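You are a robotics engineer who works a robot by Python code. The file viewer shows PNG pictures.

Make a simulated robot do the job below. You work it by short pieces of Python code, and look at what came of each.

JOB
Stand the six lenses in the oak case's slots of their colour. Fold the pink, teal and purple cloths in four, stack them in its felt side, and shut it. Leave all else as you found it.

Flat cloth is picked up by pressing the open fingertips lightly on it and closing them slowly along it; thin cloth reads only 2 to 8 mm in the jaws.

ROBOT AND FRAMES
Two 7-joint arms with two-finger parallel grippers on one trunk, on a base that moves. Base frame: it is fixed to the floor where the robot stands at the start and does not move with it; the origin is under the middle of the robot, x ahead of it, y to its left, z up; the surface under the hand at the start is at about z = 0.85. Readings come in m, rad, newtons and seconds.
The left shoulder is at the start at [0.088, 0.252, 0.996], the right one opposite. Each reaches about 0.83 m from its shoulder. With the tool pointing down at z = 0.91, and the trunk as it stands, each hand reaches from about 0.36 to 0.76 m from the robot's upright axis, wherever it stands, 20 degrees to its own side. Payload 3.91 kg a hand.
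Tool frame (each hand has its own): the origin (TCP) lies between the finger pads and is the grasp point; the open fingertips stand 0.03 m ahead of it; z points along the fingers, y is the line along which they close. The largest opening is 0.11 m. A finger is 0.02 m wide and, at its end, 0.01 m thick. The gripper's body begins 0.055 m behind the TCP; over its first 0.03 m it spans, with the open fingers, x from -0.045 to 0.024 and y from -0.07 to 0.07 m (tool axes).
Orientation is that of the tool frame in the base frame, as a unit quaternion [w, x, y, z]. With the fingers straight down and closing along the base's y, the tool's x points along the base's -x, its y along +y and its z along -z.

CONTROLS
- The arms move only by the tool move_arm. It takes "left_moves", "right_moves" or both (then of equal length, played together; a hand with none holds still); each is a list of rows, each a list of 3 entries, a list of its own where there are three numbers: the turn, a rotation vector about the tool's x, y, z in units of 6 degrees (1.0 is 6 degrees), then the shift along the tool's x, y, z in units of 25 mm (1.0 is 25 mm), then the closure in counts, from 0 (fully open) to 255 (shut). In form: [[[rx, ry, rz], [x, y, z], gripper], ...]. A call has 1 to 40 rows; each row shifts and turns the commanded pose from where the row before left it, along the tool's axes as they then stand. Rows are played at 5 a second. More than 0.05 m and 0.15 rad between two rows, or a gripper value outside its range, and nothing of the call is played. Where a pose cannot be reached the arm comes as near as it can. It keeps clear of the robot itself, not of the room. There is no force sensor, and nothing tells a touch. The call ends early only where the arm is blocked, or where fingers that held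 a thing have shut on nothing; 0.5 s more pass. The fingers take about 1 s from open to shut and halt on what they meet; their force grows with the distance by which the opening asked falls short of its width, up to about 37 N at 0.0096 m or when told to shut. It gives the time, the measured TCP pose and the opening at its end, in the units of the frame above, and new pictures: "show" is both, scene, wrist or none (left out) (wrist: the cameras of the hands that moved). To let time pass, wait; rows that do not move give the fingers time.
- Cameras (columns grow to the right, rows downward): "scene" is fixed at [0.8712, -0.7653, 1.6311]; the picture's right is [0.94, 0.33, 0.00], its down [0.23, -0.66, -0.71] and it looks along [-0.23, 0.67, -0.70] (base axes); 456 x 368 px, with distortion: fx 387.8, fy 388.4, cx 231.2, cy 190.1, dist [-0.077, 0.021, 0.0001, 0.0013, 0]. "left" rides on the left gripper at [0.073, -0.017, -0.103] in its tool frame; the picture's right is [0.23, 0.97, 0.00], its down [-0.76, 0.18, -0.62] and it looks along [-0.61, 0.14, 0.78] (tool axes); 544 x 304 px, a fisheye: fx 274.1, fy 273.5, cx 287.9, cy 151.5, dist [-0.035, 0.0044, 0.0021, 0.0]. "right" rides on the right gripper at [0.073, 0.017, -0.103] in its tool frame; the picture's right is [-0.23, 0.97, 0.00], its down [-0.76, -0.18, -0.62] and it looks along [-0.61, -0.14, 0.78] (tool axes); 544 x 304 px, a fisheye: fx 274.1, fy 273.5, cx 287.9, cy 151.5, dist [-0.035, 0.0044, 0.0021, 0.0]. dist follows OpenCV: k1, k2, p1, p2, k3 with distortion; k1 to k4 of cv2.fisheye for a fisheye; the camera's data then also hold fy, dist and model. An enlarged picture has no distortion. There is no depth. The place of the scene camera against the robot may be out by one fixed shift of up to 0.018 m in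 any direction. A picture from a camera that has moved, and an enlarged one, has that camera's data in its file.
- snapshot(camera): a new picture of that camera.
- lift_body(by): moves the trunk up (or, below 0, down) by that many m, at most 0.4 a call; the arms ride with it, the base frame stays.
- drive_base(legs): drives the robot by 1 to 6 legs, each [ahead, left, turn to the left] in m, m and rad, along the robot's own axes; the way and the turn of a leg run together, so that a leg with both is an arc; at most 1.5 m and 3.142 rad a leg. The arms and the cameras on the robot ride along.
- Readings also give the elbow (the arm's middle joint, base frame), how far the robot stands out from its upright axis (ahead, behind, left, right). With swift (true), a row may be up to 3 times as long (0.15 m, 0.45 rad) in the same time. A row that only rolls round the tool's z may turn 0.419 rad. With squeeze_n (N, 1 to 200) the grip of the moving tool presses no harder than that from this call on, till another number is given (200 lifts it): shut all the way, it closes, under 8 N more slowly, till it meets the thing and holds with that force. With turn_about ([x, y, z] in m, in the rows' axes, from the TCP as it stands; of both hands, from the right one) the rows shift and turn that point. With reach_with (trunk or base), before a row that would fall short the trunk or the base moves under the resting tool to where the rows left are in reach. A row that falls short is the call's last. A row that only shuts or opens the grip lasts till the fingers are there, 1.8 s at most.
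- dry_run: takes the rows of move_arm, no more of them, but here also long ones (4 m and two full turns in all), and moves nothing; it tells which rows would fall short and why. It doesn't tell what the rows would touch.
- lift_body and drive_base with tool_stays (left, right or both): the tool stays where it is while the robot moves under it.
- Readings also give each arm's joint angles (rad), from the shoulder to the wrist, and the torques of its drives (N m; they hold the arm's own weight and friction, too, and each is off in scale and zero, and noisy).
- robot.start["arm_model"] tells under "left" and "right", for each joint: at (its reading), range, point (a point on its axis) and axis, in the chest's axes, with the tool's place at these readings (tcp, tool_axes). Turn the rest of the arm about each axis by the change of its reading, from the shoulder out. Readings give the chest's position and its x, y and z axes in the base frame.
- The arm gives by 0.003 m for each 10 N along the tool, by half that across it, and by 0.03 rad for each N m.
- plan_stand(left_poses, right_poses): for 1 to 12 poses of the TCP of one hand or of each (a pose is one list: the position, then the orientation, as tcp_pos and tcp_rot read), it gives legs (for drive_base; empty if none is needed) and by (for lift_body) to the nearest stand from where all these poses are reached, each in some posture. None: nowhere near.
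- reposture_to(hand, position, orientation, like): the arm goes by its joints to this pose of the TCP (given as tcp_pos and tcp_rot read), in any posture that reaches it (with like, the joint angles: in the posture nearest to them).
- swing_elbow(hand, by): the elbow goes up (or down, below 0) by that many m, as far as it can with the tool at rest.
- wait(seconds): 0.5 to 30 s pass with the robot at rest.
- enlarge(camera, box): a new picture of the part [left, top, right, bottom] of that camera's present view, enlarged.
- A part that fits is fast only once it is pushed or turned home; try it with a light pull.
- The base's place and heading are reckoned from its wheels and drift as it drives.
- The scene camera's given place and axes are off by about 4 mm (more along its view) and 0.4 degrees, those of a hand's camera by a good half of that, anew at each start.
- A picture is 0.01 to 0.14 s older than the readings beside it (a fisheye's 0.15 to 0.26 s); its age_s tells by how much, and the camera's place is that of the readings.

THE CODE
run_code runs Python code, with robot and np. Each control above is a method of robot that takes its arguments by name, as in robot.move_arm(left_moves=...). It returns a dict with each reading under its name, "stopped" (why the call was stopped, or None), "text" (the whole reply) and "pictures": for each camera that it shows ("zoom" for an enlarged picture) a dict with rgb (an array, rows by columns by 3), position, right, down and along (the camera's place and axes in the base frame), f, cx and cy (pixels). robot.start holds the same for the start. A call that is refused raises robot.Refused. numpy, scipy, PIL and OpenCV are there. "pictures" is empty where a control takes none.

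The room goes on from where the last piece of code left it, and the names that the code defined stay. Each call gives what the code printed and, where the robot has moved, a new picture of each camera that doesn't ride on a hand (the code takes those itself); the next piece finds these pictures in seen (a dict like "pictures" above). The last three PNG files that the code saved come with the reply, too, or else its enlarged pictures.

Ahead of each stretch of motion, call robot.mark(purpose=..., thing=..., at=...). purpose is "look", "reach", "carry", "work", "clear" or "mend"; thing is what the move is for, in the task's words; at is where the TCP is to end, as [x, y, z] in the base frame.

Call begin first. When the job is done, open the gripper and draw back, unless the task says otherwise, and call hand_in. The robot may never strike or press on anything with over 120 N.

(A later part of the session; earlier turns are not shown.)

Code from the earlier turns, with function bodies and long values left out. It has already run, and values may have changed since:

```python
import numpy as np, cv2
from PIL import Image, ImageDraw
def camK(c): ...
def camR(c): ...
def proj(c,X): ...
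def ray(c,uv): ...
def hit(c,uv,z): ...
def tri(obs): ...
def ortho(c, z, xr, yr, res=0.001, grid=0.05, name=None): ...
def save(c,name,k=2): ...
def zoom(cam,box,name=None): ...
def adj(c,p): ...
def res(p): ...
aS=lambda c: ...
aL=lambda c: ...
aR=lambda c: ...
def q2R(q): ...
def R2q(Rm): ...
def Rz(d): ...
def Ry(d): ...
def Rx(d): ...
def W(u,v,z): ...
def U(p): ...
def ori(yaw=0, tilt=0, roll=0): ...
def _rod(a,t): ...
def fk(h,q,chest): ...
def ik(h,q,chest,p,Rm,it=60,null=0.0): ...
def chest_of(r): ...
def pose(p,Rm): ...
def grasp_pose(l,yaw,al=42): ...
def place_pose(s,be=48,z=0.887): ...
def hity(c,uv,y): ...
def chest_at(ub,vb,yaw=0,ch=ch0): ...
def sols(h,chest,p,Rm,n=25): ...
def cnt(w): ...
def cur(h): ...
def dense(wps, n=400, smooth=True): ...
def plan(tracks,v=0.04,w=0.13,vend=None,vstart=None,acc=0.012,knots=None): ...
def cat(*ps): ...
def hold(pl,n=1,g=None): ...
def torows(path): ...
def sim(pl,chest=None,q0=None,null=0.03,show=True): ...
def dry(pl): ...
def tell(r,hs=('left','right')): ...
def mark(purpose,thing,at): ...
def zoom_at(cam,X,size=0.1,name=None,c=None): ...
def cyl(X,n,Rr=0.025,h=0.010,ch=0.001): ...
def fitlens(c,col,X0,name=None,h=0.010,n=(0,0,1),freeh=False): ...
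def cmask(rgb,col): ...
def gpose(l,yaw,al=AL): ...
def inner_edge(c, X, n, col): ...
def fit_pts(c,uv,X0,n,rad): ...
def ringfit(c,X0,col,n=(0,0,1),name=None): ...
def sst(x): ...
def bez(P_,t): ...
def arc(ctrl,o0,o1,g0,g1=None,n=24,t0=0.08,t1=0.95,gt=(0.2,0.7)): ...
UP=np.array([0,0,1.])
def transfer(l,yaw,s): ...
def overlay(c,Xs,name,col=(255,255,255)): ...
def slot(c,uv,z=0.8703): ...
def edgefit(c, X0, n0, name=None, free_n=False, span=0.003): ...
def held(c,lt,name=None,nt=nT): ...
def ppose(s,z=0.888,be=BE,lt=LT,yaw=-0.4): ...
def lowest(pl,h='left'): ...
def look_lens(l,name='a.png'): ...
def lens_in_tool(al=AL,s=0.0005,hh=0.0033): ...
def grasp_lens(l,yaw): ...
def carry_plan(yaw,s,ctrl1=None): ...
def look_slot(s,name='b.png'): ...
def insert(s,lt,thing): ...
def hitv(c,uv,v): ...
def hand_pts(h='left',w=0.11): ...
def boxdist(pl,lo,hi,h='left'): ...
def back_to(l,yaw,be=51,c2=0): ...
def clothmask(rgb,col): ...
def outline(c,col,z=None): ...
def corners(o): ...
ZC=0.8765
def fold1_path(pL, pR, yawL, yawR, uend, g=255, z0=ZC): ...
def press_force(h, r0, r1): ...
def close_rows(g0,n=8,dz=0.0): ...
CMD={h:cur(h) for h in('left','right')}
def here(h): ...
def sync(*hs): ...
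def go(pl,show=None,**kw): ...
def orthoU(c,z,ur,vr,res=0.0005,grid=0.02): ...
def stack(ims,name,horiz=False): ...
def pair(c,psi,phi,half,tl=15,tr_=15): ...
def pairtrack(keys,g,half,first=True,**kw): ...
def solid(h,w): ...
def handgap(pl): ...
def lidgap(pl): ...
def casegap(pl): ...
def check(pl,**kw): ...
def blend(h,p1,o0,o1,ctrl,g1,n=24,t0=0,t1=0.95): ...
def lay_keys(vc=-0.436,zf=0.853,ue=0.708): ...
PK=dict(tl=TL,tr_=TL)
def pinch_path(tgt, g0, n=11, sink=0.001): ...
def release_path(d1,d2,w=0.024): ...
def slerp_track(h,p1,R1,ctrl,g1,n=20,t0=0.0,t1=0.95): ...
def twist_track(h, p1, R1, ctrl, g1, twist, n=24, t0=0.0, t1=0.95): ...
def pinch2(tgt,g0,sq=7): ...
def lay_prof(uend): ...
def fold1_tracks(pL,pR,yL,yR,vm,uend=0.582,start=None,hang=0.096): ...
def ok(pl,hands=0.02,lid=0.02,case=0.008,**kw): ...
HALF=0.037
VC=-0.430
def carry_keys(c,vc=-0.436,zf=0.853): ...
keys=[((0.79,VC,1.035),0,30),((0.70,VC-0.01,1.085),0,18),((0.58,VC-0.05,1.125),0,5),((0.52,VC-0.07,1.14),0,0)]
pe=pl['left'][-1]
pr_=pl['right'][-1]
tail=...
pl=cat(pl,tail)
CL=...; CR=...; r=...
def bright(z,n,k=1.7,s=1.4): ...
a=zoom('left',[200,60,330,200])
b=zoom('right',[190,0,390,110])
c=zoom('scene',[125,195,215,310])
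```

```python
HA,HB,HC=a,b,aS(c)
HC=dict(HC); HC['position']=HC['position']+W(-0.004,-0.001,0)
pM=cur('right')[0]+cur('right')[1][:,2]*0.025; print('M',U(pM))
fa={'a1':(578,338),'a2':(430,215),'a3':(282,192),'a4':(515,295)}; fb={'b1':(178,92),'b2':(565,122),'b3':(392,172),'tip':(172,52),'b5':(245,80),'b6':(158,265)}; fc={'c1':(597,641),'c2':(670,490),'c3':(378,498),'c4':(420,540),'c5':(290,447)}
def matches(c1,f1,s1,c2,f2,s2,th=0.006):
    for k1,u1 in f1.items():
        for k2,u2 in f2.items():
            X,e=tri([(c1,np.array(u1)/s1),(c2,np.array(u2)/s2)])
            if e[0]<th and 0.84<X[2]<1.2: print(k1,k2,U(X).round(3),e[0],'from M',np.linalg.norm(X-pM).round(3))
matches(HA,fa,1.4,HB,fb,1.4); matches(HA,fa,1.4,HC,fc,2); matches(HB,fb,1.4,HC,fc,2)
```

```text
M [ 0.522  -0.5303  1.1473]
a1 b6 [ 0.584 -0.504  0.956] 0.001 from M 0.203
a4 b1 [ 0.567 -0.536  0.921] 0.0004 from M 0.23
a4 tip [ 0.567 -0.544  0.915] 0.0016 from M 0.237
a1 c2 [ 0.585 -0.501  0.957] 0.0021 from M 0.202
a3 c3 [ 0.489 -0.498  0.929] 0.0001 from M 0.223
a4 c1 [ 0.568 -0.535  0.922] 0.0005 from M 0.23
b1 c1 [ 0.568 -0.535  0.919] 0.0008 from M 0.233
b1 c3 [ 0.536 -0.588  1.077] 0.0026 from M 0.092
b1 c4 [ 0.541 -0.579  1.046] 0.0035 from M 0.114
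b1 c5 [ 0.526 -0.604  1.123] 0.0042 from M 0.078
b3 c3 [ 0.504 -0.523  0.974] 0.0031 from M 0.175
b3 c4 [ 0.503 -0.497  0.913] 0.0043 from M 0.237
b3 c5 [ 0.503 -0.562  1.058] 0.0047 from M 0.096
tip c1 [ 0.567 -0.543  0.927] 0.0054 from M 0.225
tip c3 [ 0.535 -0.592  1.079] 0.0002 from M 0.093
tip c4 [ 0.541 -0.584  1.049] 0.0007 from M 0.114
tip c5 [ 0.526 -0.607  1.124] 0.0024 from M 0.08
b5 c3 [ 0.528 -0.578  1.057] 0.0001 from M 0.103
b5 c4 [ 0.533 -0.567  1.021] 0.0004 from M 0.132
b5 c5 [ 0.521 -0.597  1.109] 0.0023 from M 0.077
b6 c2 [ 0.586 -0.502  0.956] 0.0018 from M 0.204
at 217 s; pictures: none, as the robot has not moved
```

```python
Rr=CMD['right'][1]; off=CMD['right'][0]-pM; g=cnt(0.035)
wp=[here('right')]+[(W(*p)+off,Rr,255) for p in[(0.535,-0.575,1.115),(0.54,-0.578,1.085),(0.54,-0.555,1.06),(0.54,-0.50,1.01),(0.54,-0.44,0.955),(0.54,-0.405,0.915)]]
pl=plan({'right':wp},v=[0.02,0.014,0.014,0.018,0.018,0.016],acc=0.006)
both={'right':pl['right'],'left':[here('left')]*len(pl['right'])}; print(handgap(both).min())
if ok(pl) and handgap(both).min()>0.03:
    mark('mend','teal cloth',wp[-1][0]); r=go(pl,show='both'); CL=robot.snapshot(camera='left')['pictures']['left']; CR=r['pictures']['right']; save(CL,'a.png'); save(CR,'b.png')
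```

```text
0.12529927927107665
right n 22 maxerr 0.0 min elbow z 1.086 min margin 0.27 q [ 2.06 -0.13 -1.45  1.41  1.53 -1.37 -0.05]
gaps: hands None lid 0.254 case 0.09
DRY 22 rows: every row is in reach
right uvz [ 0.5391 -0.4114  0.9392] w 0.0023 elbow [ 0.49 -0.77  1.09] q [ 2.06 -0.13 -1.46  1.4   1.53 -1.36 -0.05]
t 221.4 stopped None
 err right [ 0.0012  0.0005 -0.0002] [ 0.05  0.15 -0.27]
at 221 s; pictures: scene, a.png, b.png
```

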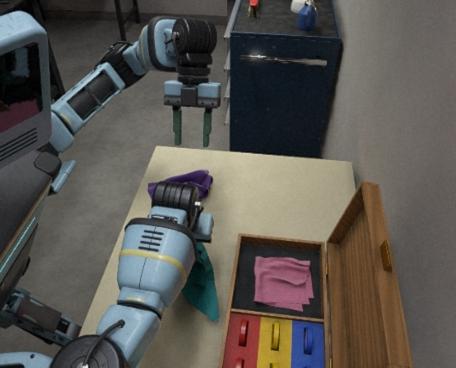

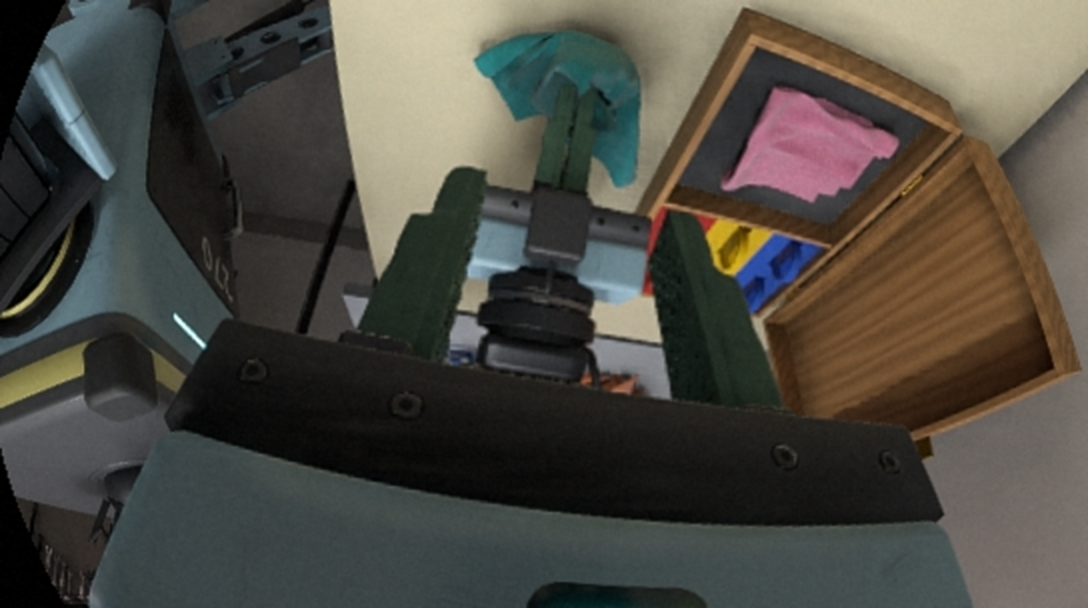

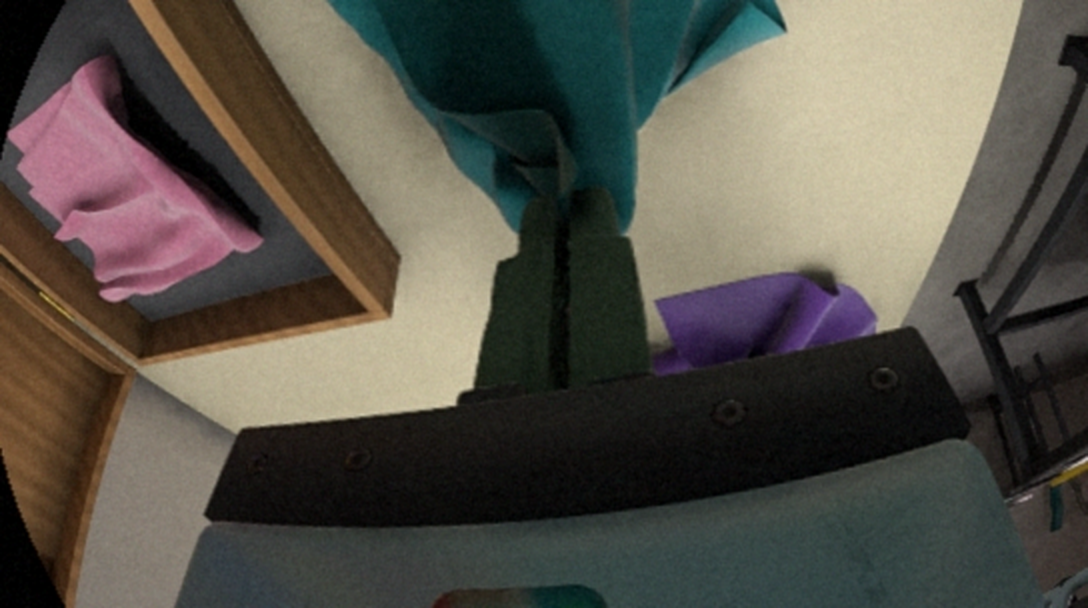

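```python
a=zoom('left',[228,0,338,105]); b=zoom('right',[150,0,420,120]); c=zoom('scene',[165,235,235,330])
bright(a,'a.png',1.5); bright(b,'b.png',2.2); bright(c,'c.png',2.2,2)
```

```text
at 221 s; pictures: a.png, b.png, c.png
```

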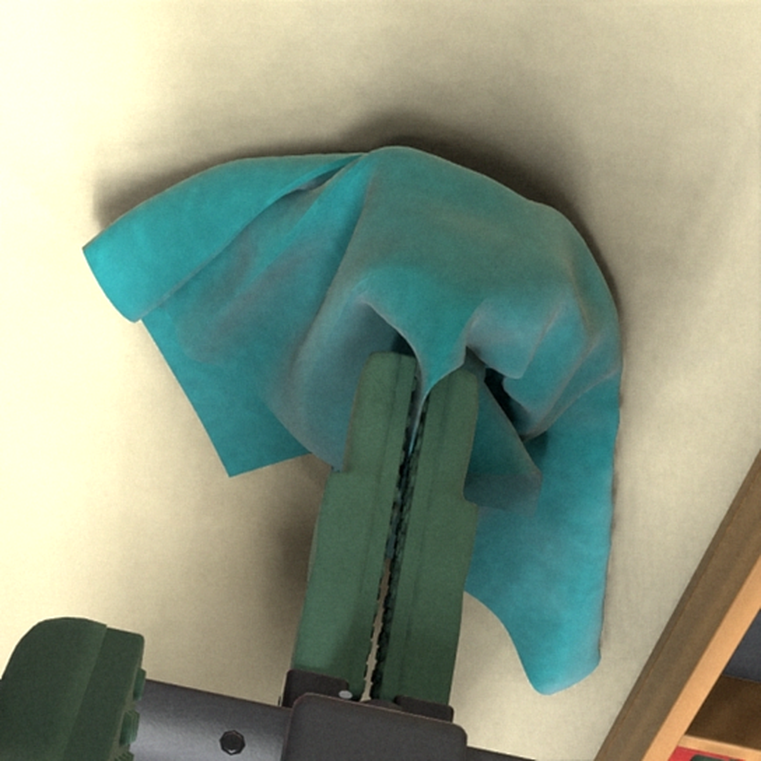

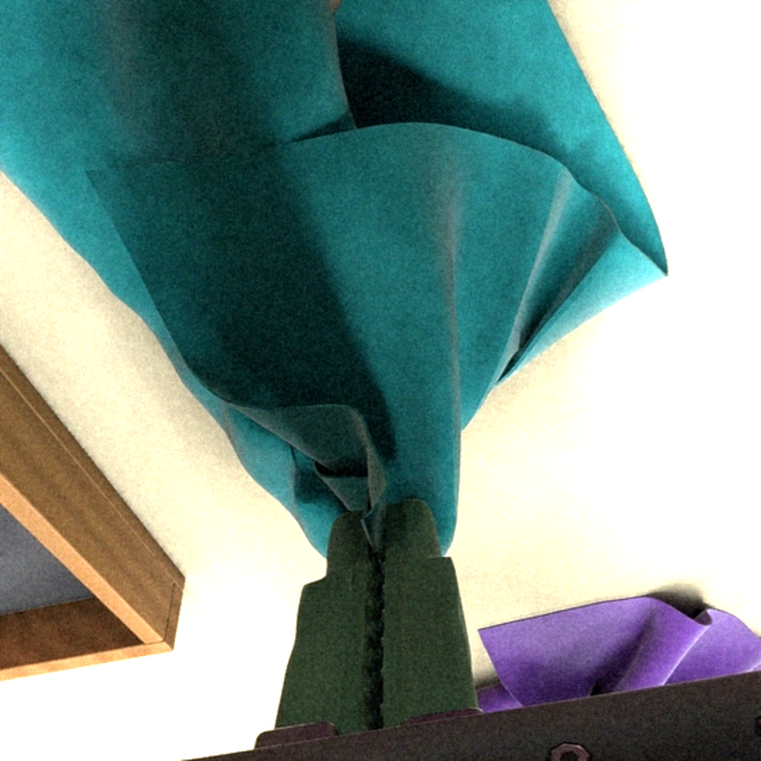

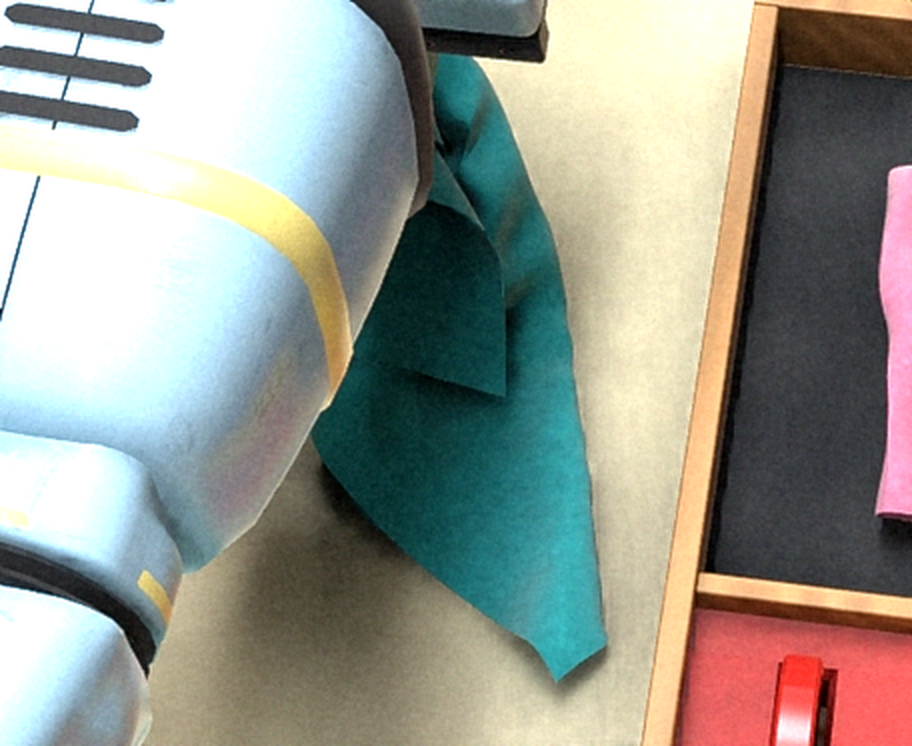

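```python
def sc(c):
    c=aS(c); c['position']=c['position']+W(-0.004,-0.001,0); return c
HA,HB,HC=a,b,sc(c)
print('K1',U(hit(HA,np.array([(230,475),(310,455),(142,322)])/1.4,0.848)))
print('K3',tri([(HA,np.array((545,693))/1.4),(HC,np.array((558,680))/2)]),U(tri([(HA,np.array((545,693))/1.4),(HC,np.array((558,680))/2)])[0]))
print('fold end',U(tri([(HA,np.array((600,660))/1.4),(HC,np.array((605,645))/2)])[0]))
print('K2',U(tri([(HB,np.array((88,172))/1.4),(HC,np.array((505,396))/2)])[0]))
print('flute end',U(tri([(HB,np.array((667,273))/1.4),(HA,np.array((83,248))/1.4)])[0]))
stack([orthoU(HA,0.85,(0.40,0.66),(-0.62,-0.34)),orthoU(HC,0.85,(0.40,0.66),(-0.62,-0.34))],'c.png',True)
im=np.array(Image.open('c.png')); Image.fromarray(np.clip(im*1.6,0,255).astype('u1')).save('c.png')
```

```text
K1 [[ 0.4992 -0.5057  0.848 ]
 [ 0.52   -0.4919  0.848 ]
 [ 0.4719 -0.4611  0.848 ]]
K3 (array([ 0.7072, -0.4266,  0.857 ]), [0.0036, 0.0036]) [ 0.6099 -0.5569  0.857 ]
fold end [ 0.6218 -0.5426  0.8522]
K2 [ 0.5842 -0.4736  0.8591]
flute end [ 0.4616 -0.4256  0.8691]
at 221 s; pictures: c.png
```

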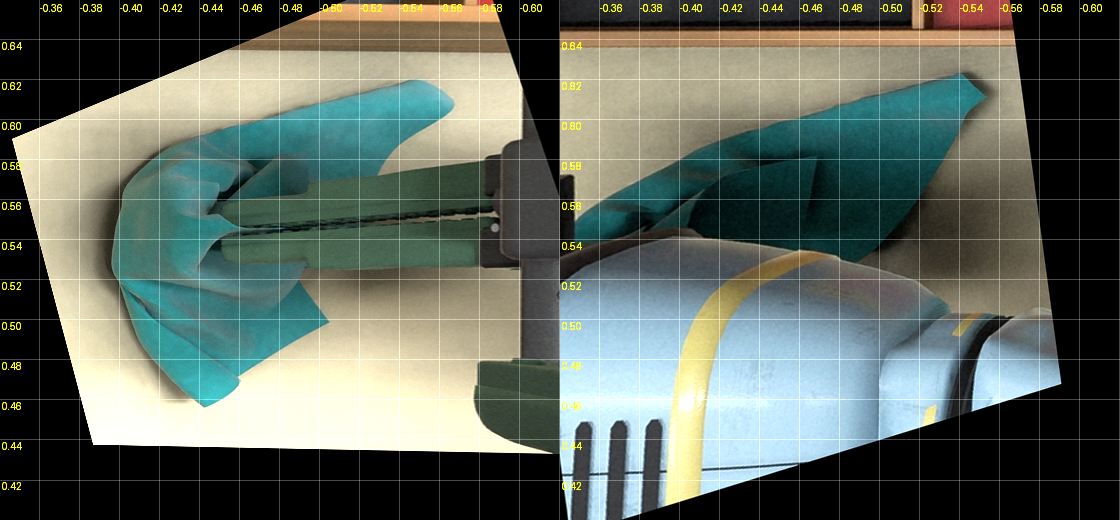

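```python
p0,Rr=CMD['right']; g=cnt(0.032)
pl=plan({'right':[here('right'),(p0+W(0,0.035,-0.022),Rr,255),(p0+W(0,0.06,-0.04),Rr,255)]},v=0.016)
pl=hold(pl,1,{'right':g}); pe=pl['right'][-1]
hov=W(0.493,-0.462,ZC+0.055)
w=arc([pe[0],pe[0]+UP*0.07,hov+UP*0.04,hov],(90,18,0),(33,0,0),g,n=16,t0=0.15,t1=0.95); w[0]=pe
pl=cat(pl,plan({'right':w},w=0.14))
both={'right':pl['right'],'left':[here('left')]*len(pl['right'])}; print(handgap(both).min())
if ok(pl) and handgap(both).min()>0.03:
    mark('mend','teal cloth',hov-UP*0.055); r=go(pl,show='both'); CR=r['pictures']['right']; save(CR,'b.png'); a=zoom('left',[215,0,345,110]); bright(a,'a.png',1.4)
    stack([orthoU(a,0.848,(0.40,0.66),(-0.60,-0.30)),orthoU(CR,0.847,(0.40,0.66),(-0.60,-0.30))],'c.png',True)
```

```text
0.0728669591591031
right n 17 maxerr 0.0 min elbow z 1.073 min margin 0.07 q [ 2.19 -0.14 -1.58  1.53  1.66 -1.55  1.09]
gaps: hands None lid 0.247 case 0.067
DRY 17 rows: right hand would fall short: row 4, 5 (row 4: the arm would meet the robot's body; short by 0.008 m and 0.0 rad; another posture of the arm reaches the last pose; with reach_with the robot looks for a place from which the rows are in reach)
at 221 s; pictures: scene
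```

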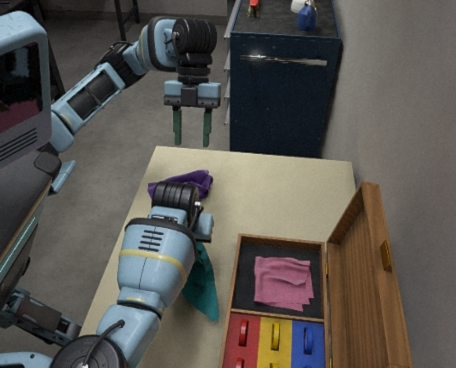

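```python
tip0=p0+Rr[:,2]*0.03
def tp(tip,Rm): return W(*tip)-Rm[:,2]*0.03
pl=plan({'right':[here('right'),(tp((0.54,-0.378,0.89),ori(90,26)),ori(90,26),255),(tp((0.54,-0.358,0.873),ori(90,33)),ori(90,33),255)]},v=0.016)
pl=hold(pl,1,{'right':g}); pe=pl['right'][-1]
hov=W(0.493,-0.468,ZC+0.055)
w=arc([pe[0],pe[0]+W(0,-0.03,0.07),hov+UP*0.04,hov],(90,33,0),(33,0,0),g,n=16,t0=0.15,t1=0.95); w[0]=pe
pl=cat(pl,plan({'right':w},w=0.14))
both={'right':pl['right'],'left':[here('left')]*len(pl['right'])}; print(handgap(both).min())
if ok(pl) and handgap(both).min()>0.03:
    mark('mend','teal cloth',hov-UP*0.055); r=go(pl,show='both'); CR=r['pictures']['right']; save(CR,'b.png'); a=zoom('left',[215,0,345,110]); bright(a,'a.png',1.4)
    stack([orthoU(a,0.848,(0.40,0.66),(-0.60,-0.30)),orthoU(CR,0.847,(0.40,0.66),(-0.60,-0.30))],'c.png',True)
```

```text
0.11203866514825671
right n 18 maxerr 0.0 min elbow z 1.031 min margin 0.27 q [ 2.18 -0.13 -1.57  1.55  1.65 -1.56  1.09]
gaps: hands None lid 0.243 case 0.064
DRY 18 rows: every row is in reach
right uvz [ 0.4934 -0.468   0.9318] w 0.0322 elbow [ 0.49 -0.78  1.1 ] q [ 2.1  -0.13 -1.5   1.55  1.58 -1.64  1.09]
t 225.6 stopped None
 err right [ 0.0004 -0.      0.0003] [ 0.02  0.26 -0.14]
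at 226 s; pictures: scene, b.png, a.png, c.png
```

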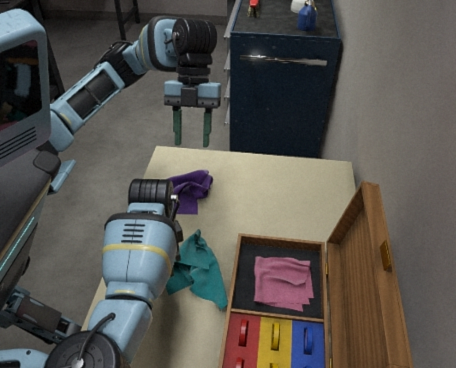

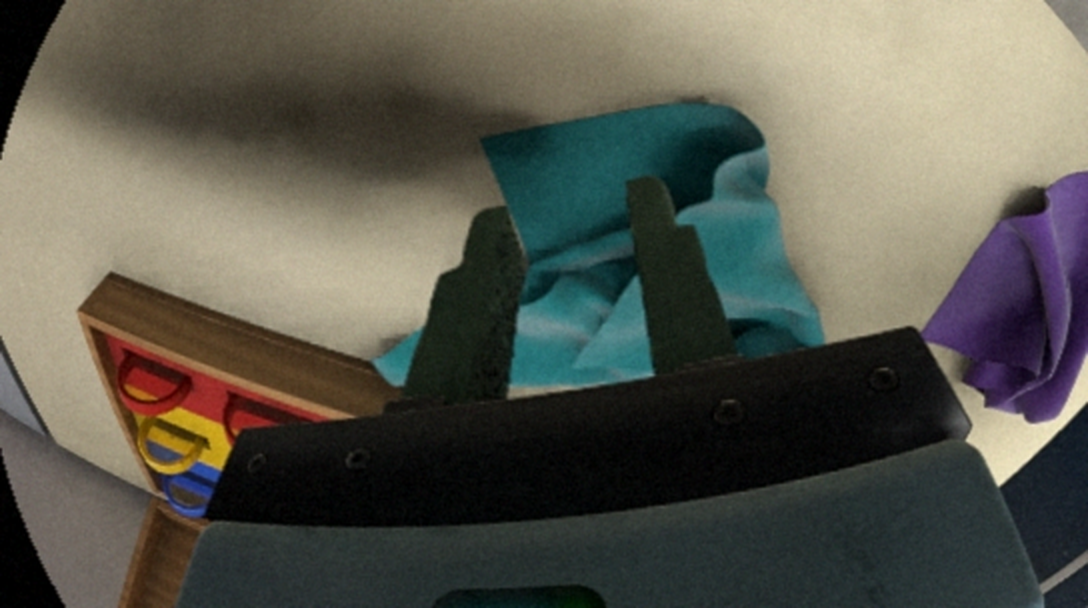

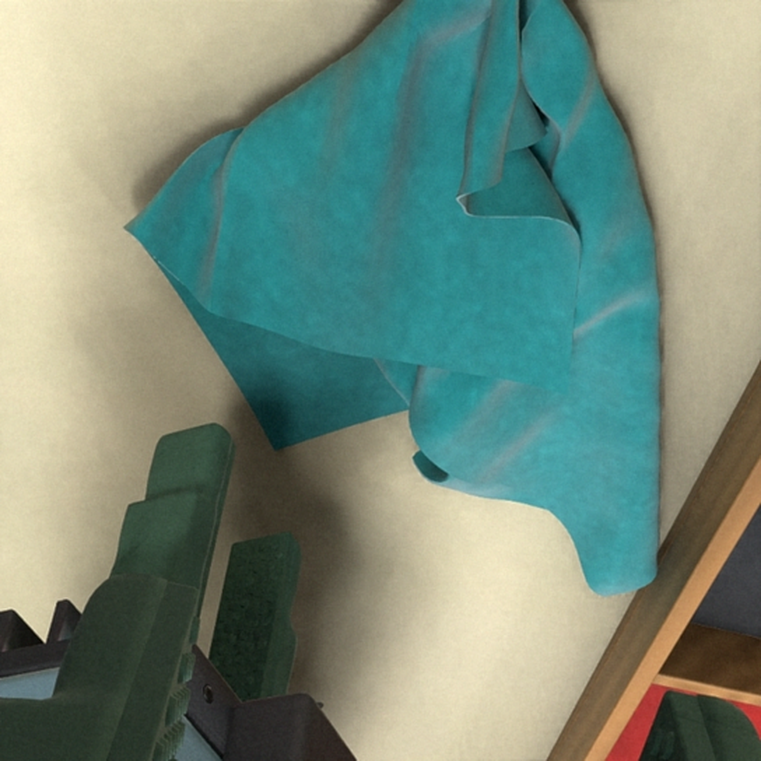

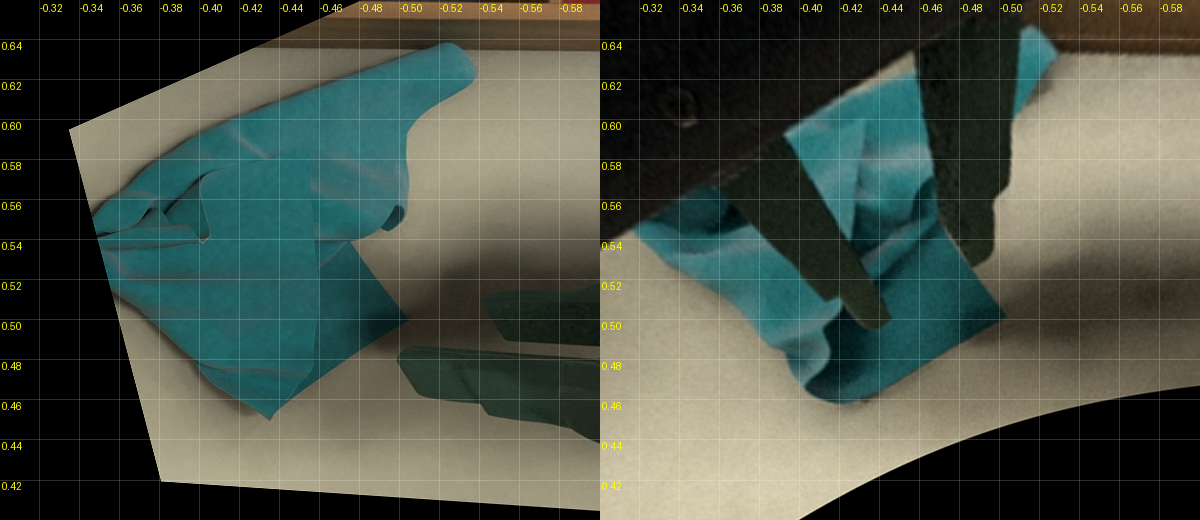

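```python
def shut(hs,show='wrist',sq=18):
    go(hold({h:[here(h)] for h in hs},1,255),squeeze_n=7)
    return go(hold({h:[here(h)] for h in hs},1,255),squeeze_n=sq,show=show)
T_={'right':(W(0.4988,-0.4772,0.8758),ori(33.5))}
r=pinch2(T_,g); r=shut(['right'])
b=zoom('right',[220,45,340,145]); bright(b,'b.png',2.0,1.2)
```

```text
right uvz [ 0.4992 -0.477   0.8774] w 0.0322 elbow [ 0.49 -0.79  1.07] q [ 2.02 -0.1  -1.59  1.56  1.5  -1.56  1.07]
t 227.1 stopped None
 err right [0.0004 0.0002 0.0016] [ 0.02  0.26 -0.13]
right force [ 1.5 -1.1  5.1]
right uvz [ 0.4992 -0.4769  0.8773] w 0.0023 elbow [ 0.49 -0.79  1.07] q [ 2.02 -0.1  -1.59  1.56  1.5  -1.55  1.07]
t 229.8 stopped None
 err right [0.0004 0.0003 0.0015] [ 0.27  0.24 -0.03]
right uvz [ 0.4992 -0.4769  0.8773] w 0.0021 elbow [ 0.49 -0.79  1.07] q [ 2.02 -0.1  -1.59  1.57  1.5  -1.55  1.07]
t 230.5 stopped None
 err right [0.0004 0.0003 0.0015] [ 0.38  0.28 -0.03]
at 231 s; pictures: scene, b.png
```

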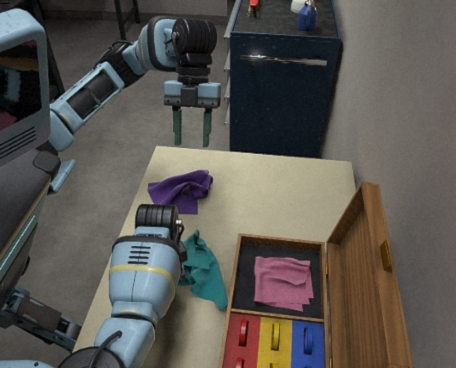

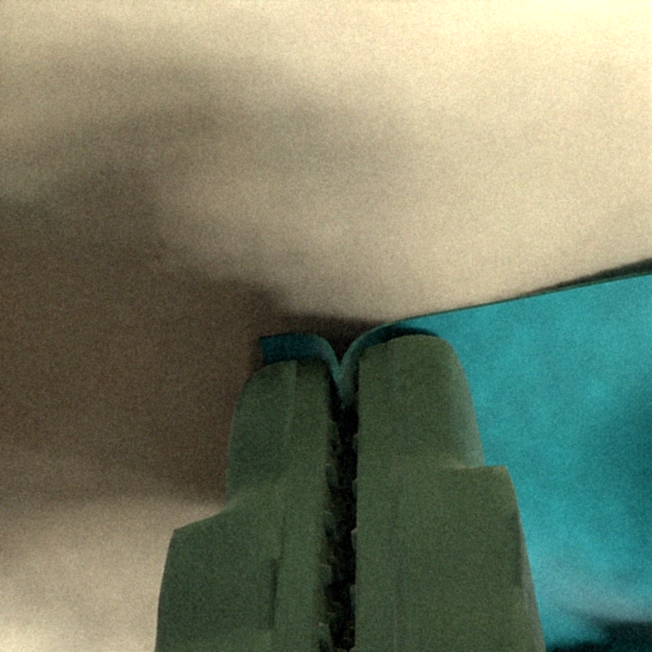

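```python
p0,R0=CMD['right']; top=tp((0.53,-0.55,1.22),ori(90,25))
w=arc([p0,p0+W(0.01,0,0.12),top+W(0,0.04,-0.1),top],(33.5,0,0),(90,25,0),255,n=16,t0=0.2,t1=1.0); w[0]=here('right')
pl=plan({'right':w},v=0.028,acc=0.006)
both={'right':pl['right'],'left':[here('left')]*len(pl['right'])}; print(handgap(both).min())
if ok(pl) and handgap(both).min()>0.03:
    r=go(pl,show='both'); CR=r['pictures']['right']; CL=robot.snapshot(camera='left')['pictures']['left']; save(CL,'a.png'); save(CR,'b.png'); c=zoom('scene',[90,130,260,330]); bright(c,'c.png',1.8,2)
```

```text
0.12192238356945269
right n 17 maxerr 0.0 min elbow z 1.081 min margin 0.29 q [ 2.5   0.2  -1.09  1.42  2.01 -1.72 -0.13]
gaps: hands None lid 0.299 case 0.102
DRY 17 rows: every row is in reach
right uvz [ 0.532  -0.5641  1.2471] w 0.0021 elbow [ 0.47 -0.88  1.23] q [ 2.45  0.17 -1.    1.4   1.95 -1.78 -0.1 ]
t 234.3 stopped None
 err right [ 0.002  -0.0014 -0.0001] [ 0.01  0.26 -0.1 ]
at 235 s; pictures: scene, a.png, b.png, c.png
```

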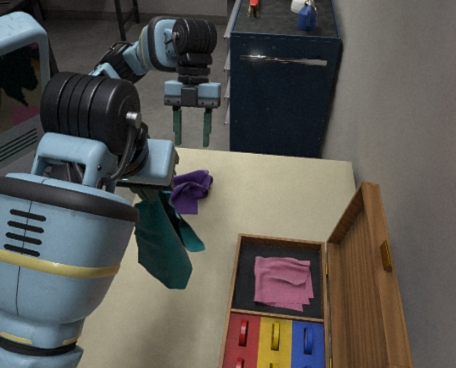

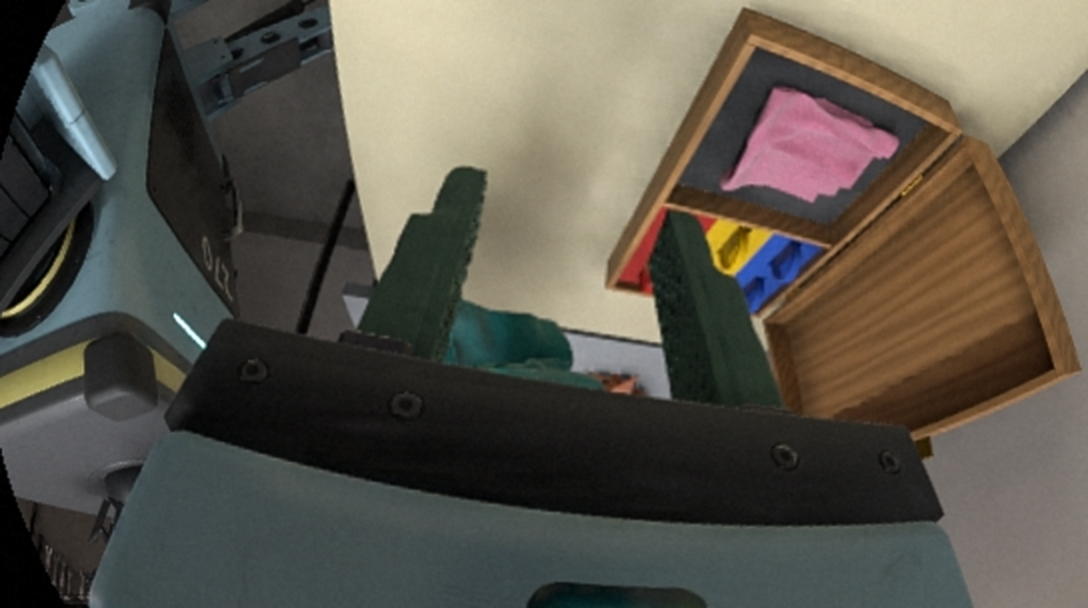

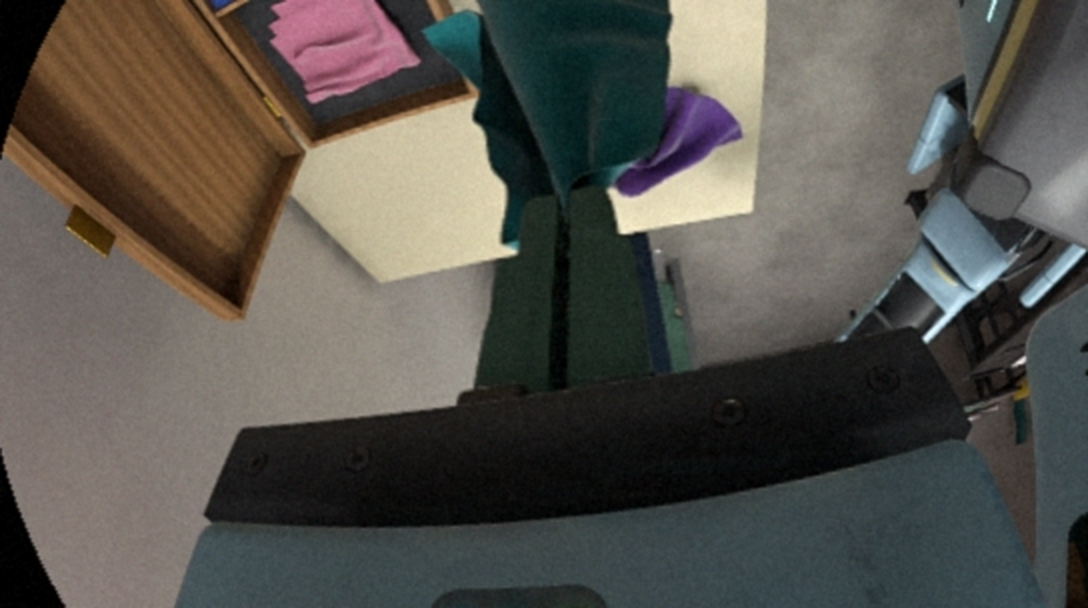

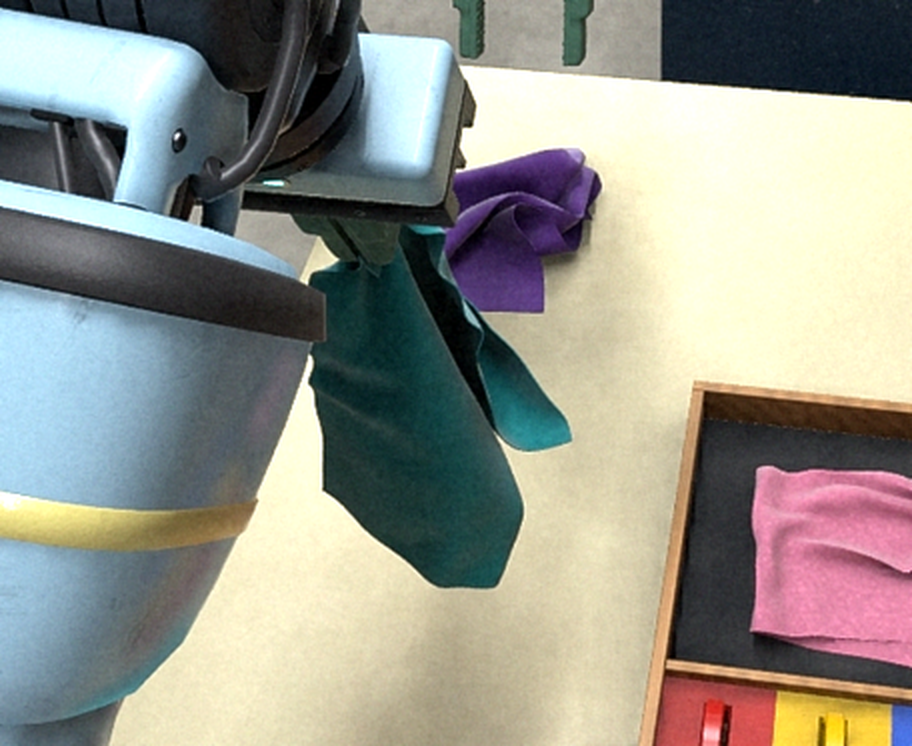

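```python
b=zoom('right',[190,0,360,135]); bright(b,'b.png',2.4,1.5); a=zoom('left',[210,130,320,205]); bright(a,'a.png',1.6,1.2)
HB,HC,HA=b,sc(c),a
pM=cur('right')[0]+cur('right')[1][:,2]*0.03
X,e=tri([(CR,(422/2,31/2)),(HC,(571/2,441/2))]); print(U(X),e,np.linalg.norm(X-pM))
X,e=tri([(CL,(571/2,345/2)),(HC,(497/2,585/2))]); print(U(X),e,np.linalg.norm(X-pM))
```

```text
[ 0.6015 -0.5305  1.0671] [0.0027, 0.0027] 0.1692377145586451
[ 0.5761 -0.578   1.0164] [0.0033, 0.0033] 0.20998049536707256
at 235 s; pictures: b.png, a.png
```

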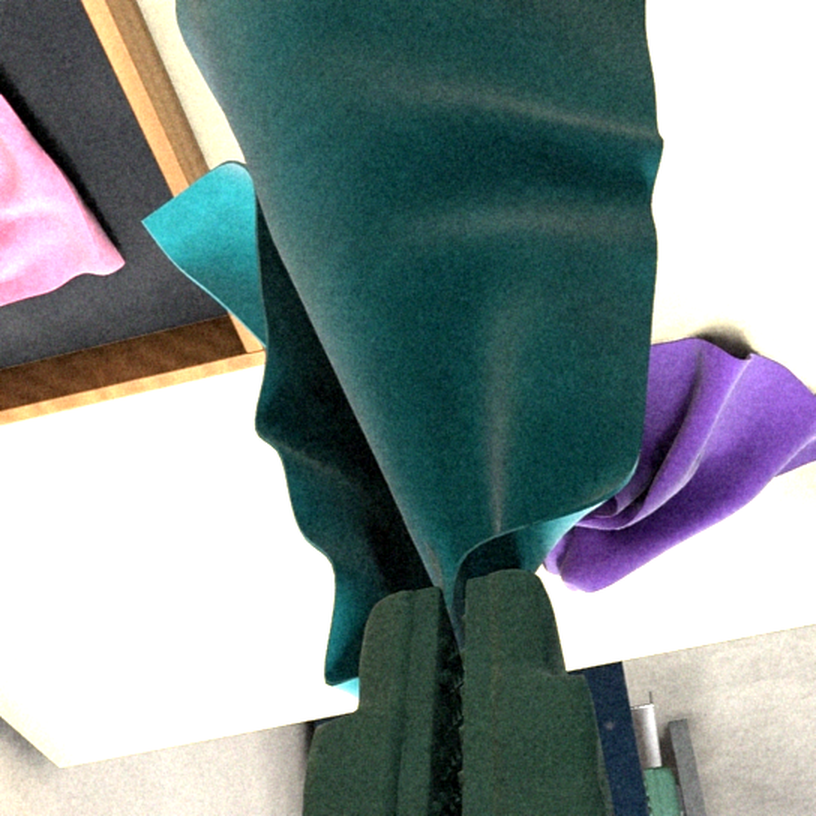

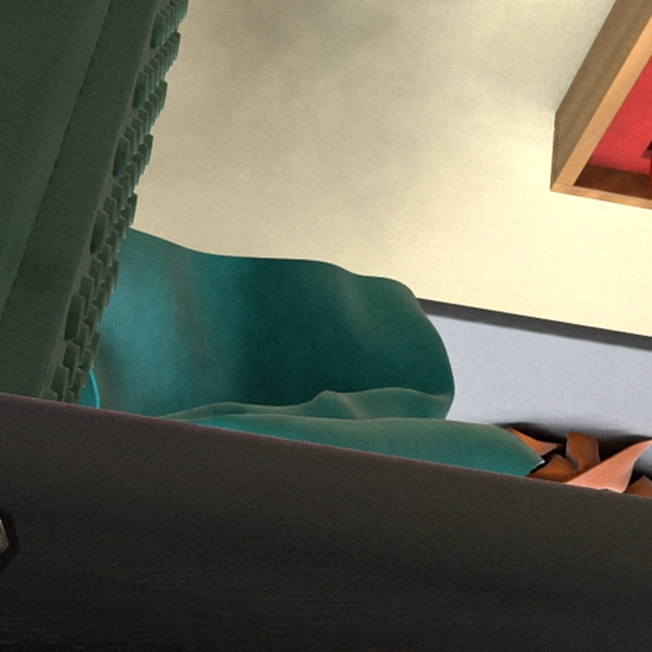

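```python
tgt=tp((0.56,-0.385,1.07),ori(270,68))
pl=plan({'left':slerp_track('left',tgt,ori(270,68),[CMD['left'][0]+W(0.02,-0.02,-0.02)],cnt(0.05))},v=0.03,w=0.13)
both={'left':pl['left'],'right':[here('right')]*len(pl['left'])}; print(handgap(both).min())
if ok(pl) and handgap(both).min()>0.03:
    r=go(pl,show='wrist'); CL=r['pictures']['left']; Image.fromarray(CL['rgb'][::-1,::-1]).resize((1088,608),Image.LANCZOS).save('a.png')
    a=zoom('left',[170,0,400,200]); Image.fromarray(np.clip(a['rgb'][::-1,::-1]*1.7,0,255).astype('u1')).resize((1088,1088),Image.LANCZOS).save('b.png')
```

```text
0.2119317502182563
left n 8 maxerr 0.0 min elbow z 1.094 min margin 0.3 q [ 2.02  1.29 -1.31  1.89 -0.51  1.09  2.02]
gaps: hands None lid 0.252 case 0.186
DRY 8 rows: every row is in reach
left uvz [ 0.5599 -0.3584  1.0815] w 0.0497 elbow [ 0.3  -0.03  1.1 ] q [ 2.13  1.29 -1.44  1.9  -0.48  1.08  1.99]
t 237.3 stopped None
 err left [-0.0001 -0.0012  0.0003] [ 0.21 -0.21 -0.18]
at 237 s; pictures: scene, a.png, b.png
```

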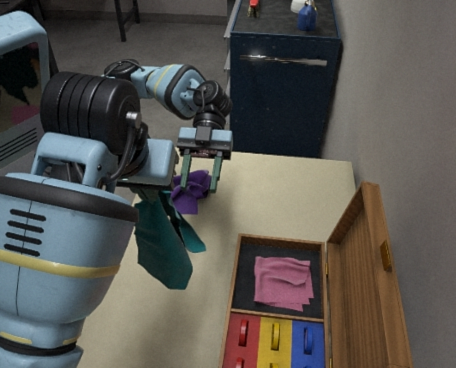

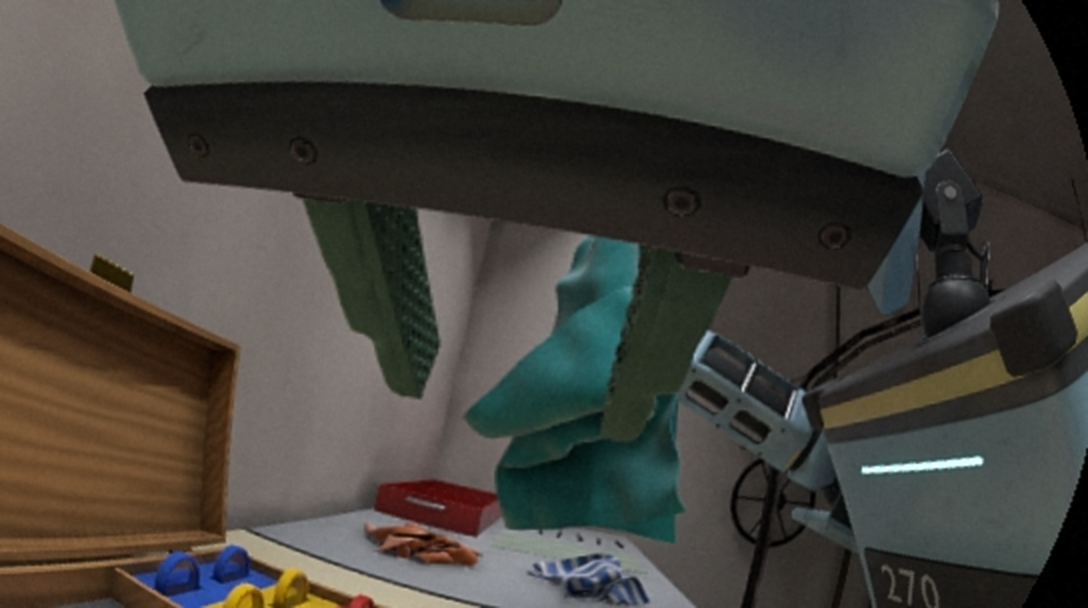

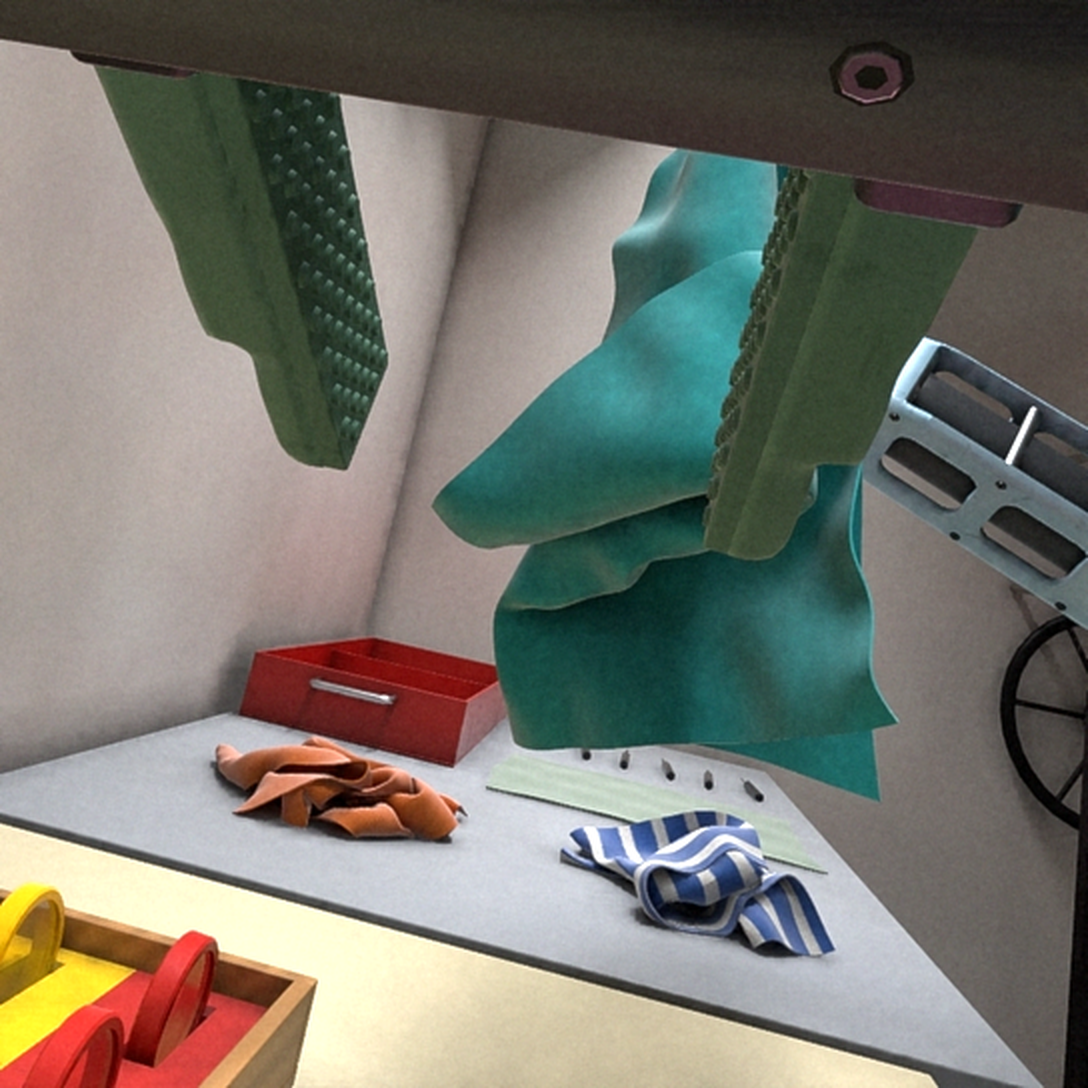

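```python
LA=a
def fl(p,s=2): return (543-p[0]/s,543-p[1]/s)
for n,pa,pc in(('low corner',(880,800),(323,489)),('fold end',(515,745),(497,585)),('fold end2',(515,745),(523,512)),('tip',(433,505),(571,441))):
    X,e=tri([(LA,fl(pa)),(HC,np.array(pc)/2)]); print(n,U(X).round(3),e,np.linalg.norm(X-pM).round(3))
def flipz(box,n,k=2.0):
    z=zoom('left',box); Image.fromarray(np.clip(z['rgb'][::-1,::-1]*k,0,255).astype('u1')).resize((900,900),Image.LANCZOS).save(n); return z
z1=flipz([250,28,310,90],'a.png'); z2=flipz([195,25,255,85],'b.png'); c=zoom('scene',[130,190,215,295]); bright(c,'c.png',2.4,2.2)
```

```text
low corner [ 0.472 -0.536  1.018] [0.0022, 0.0022] 0.212
fold end [ 0.568 -0.572  1.006] [0.0023, 0.0023] 0.218
fold end2 [ 0.569 -0.532  1.01 ] [0.006, 0.006] 0.214
tip [ 0.6   -0.527  1.067] [0.0019, 0.0019] 0.169
at 237 s; pictures: a.png, b.png, c.png
```

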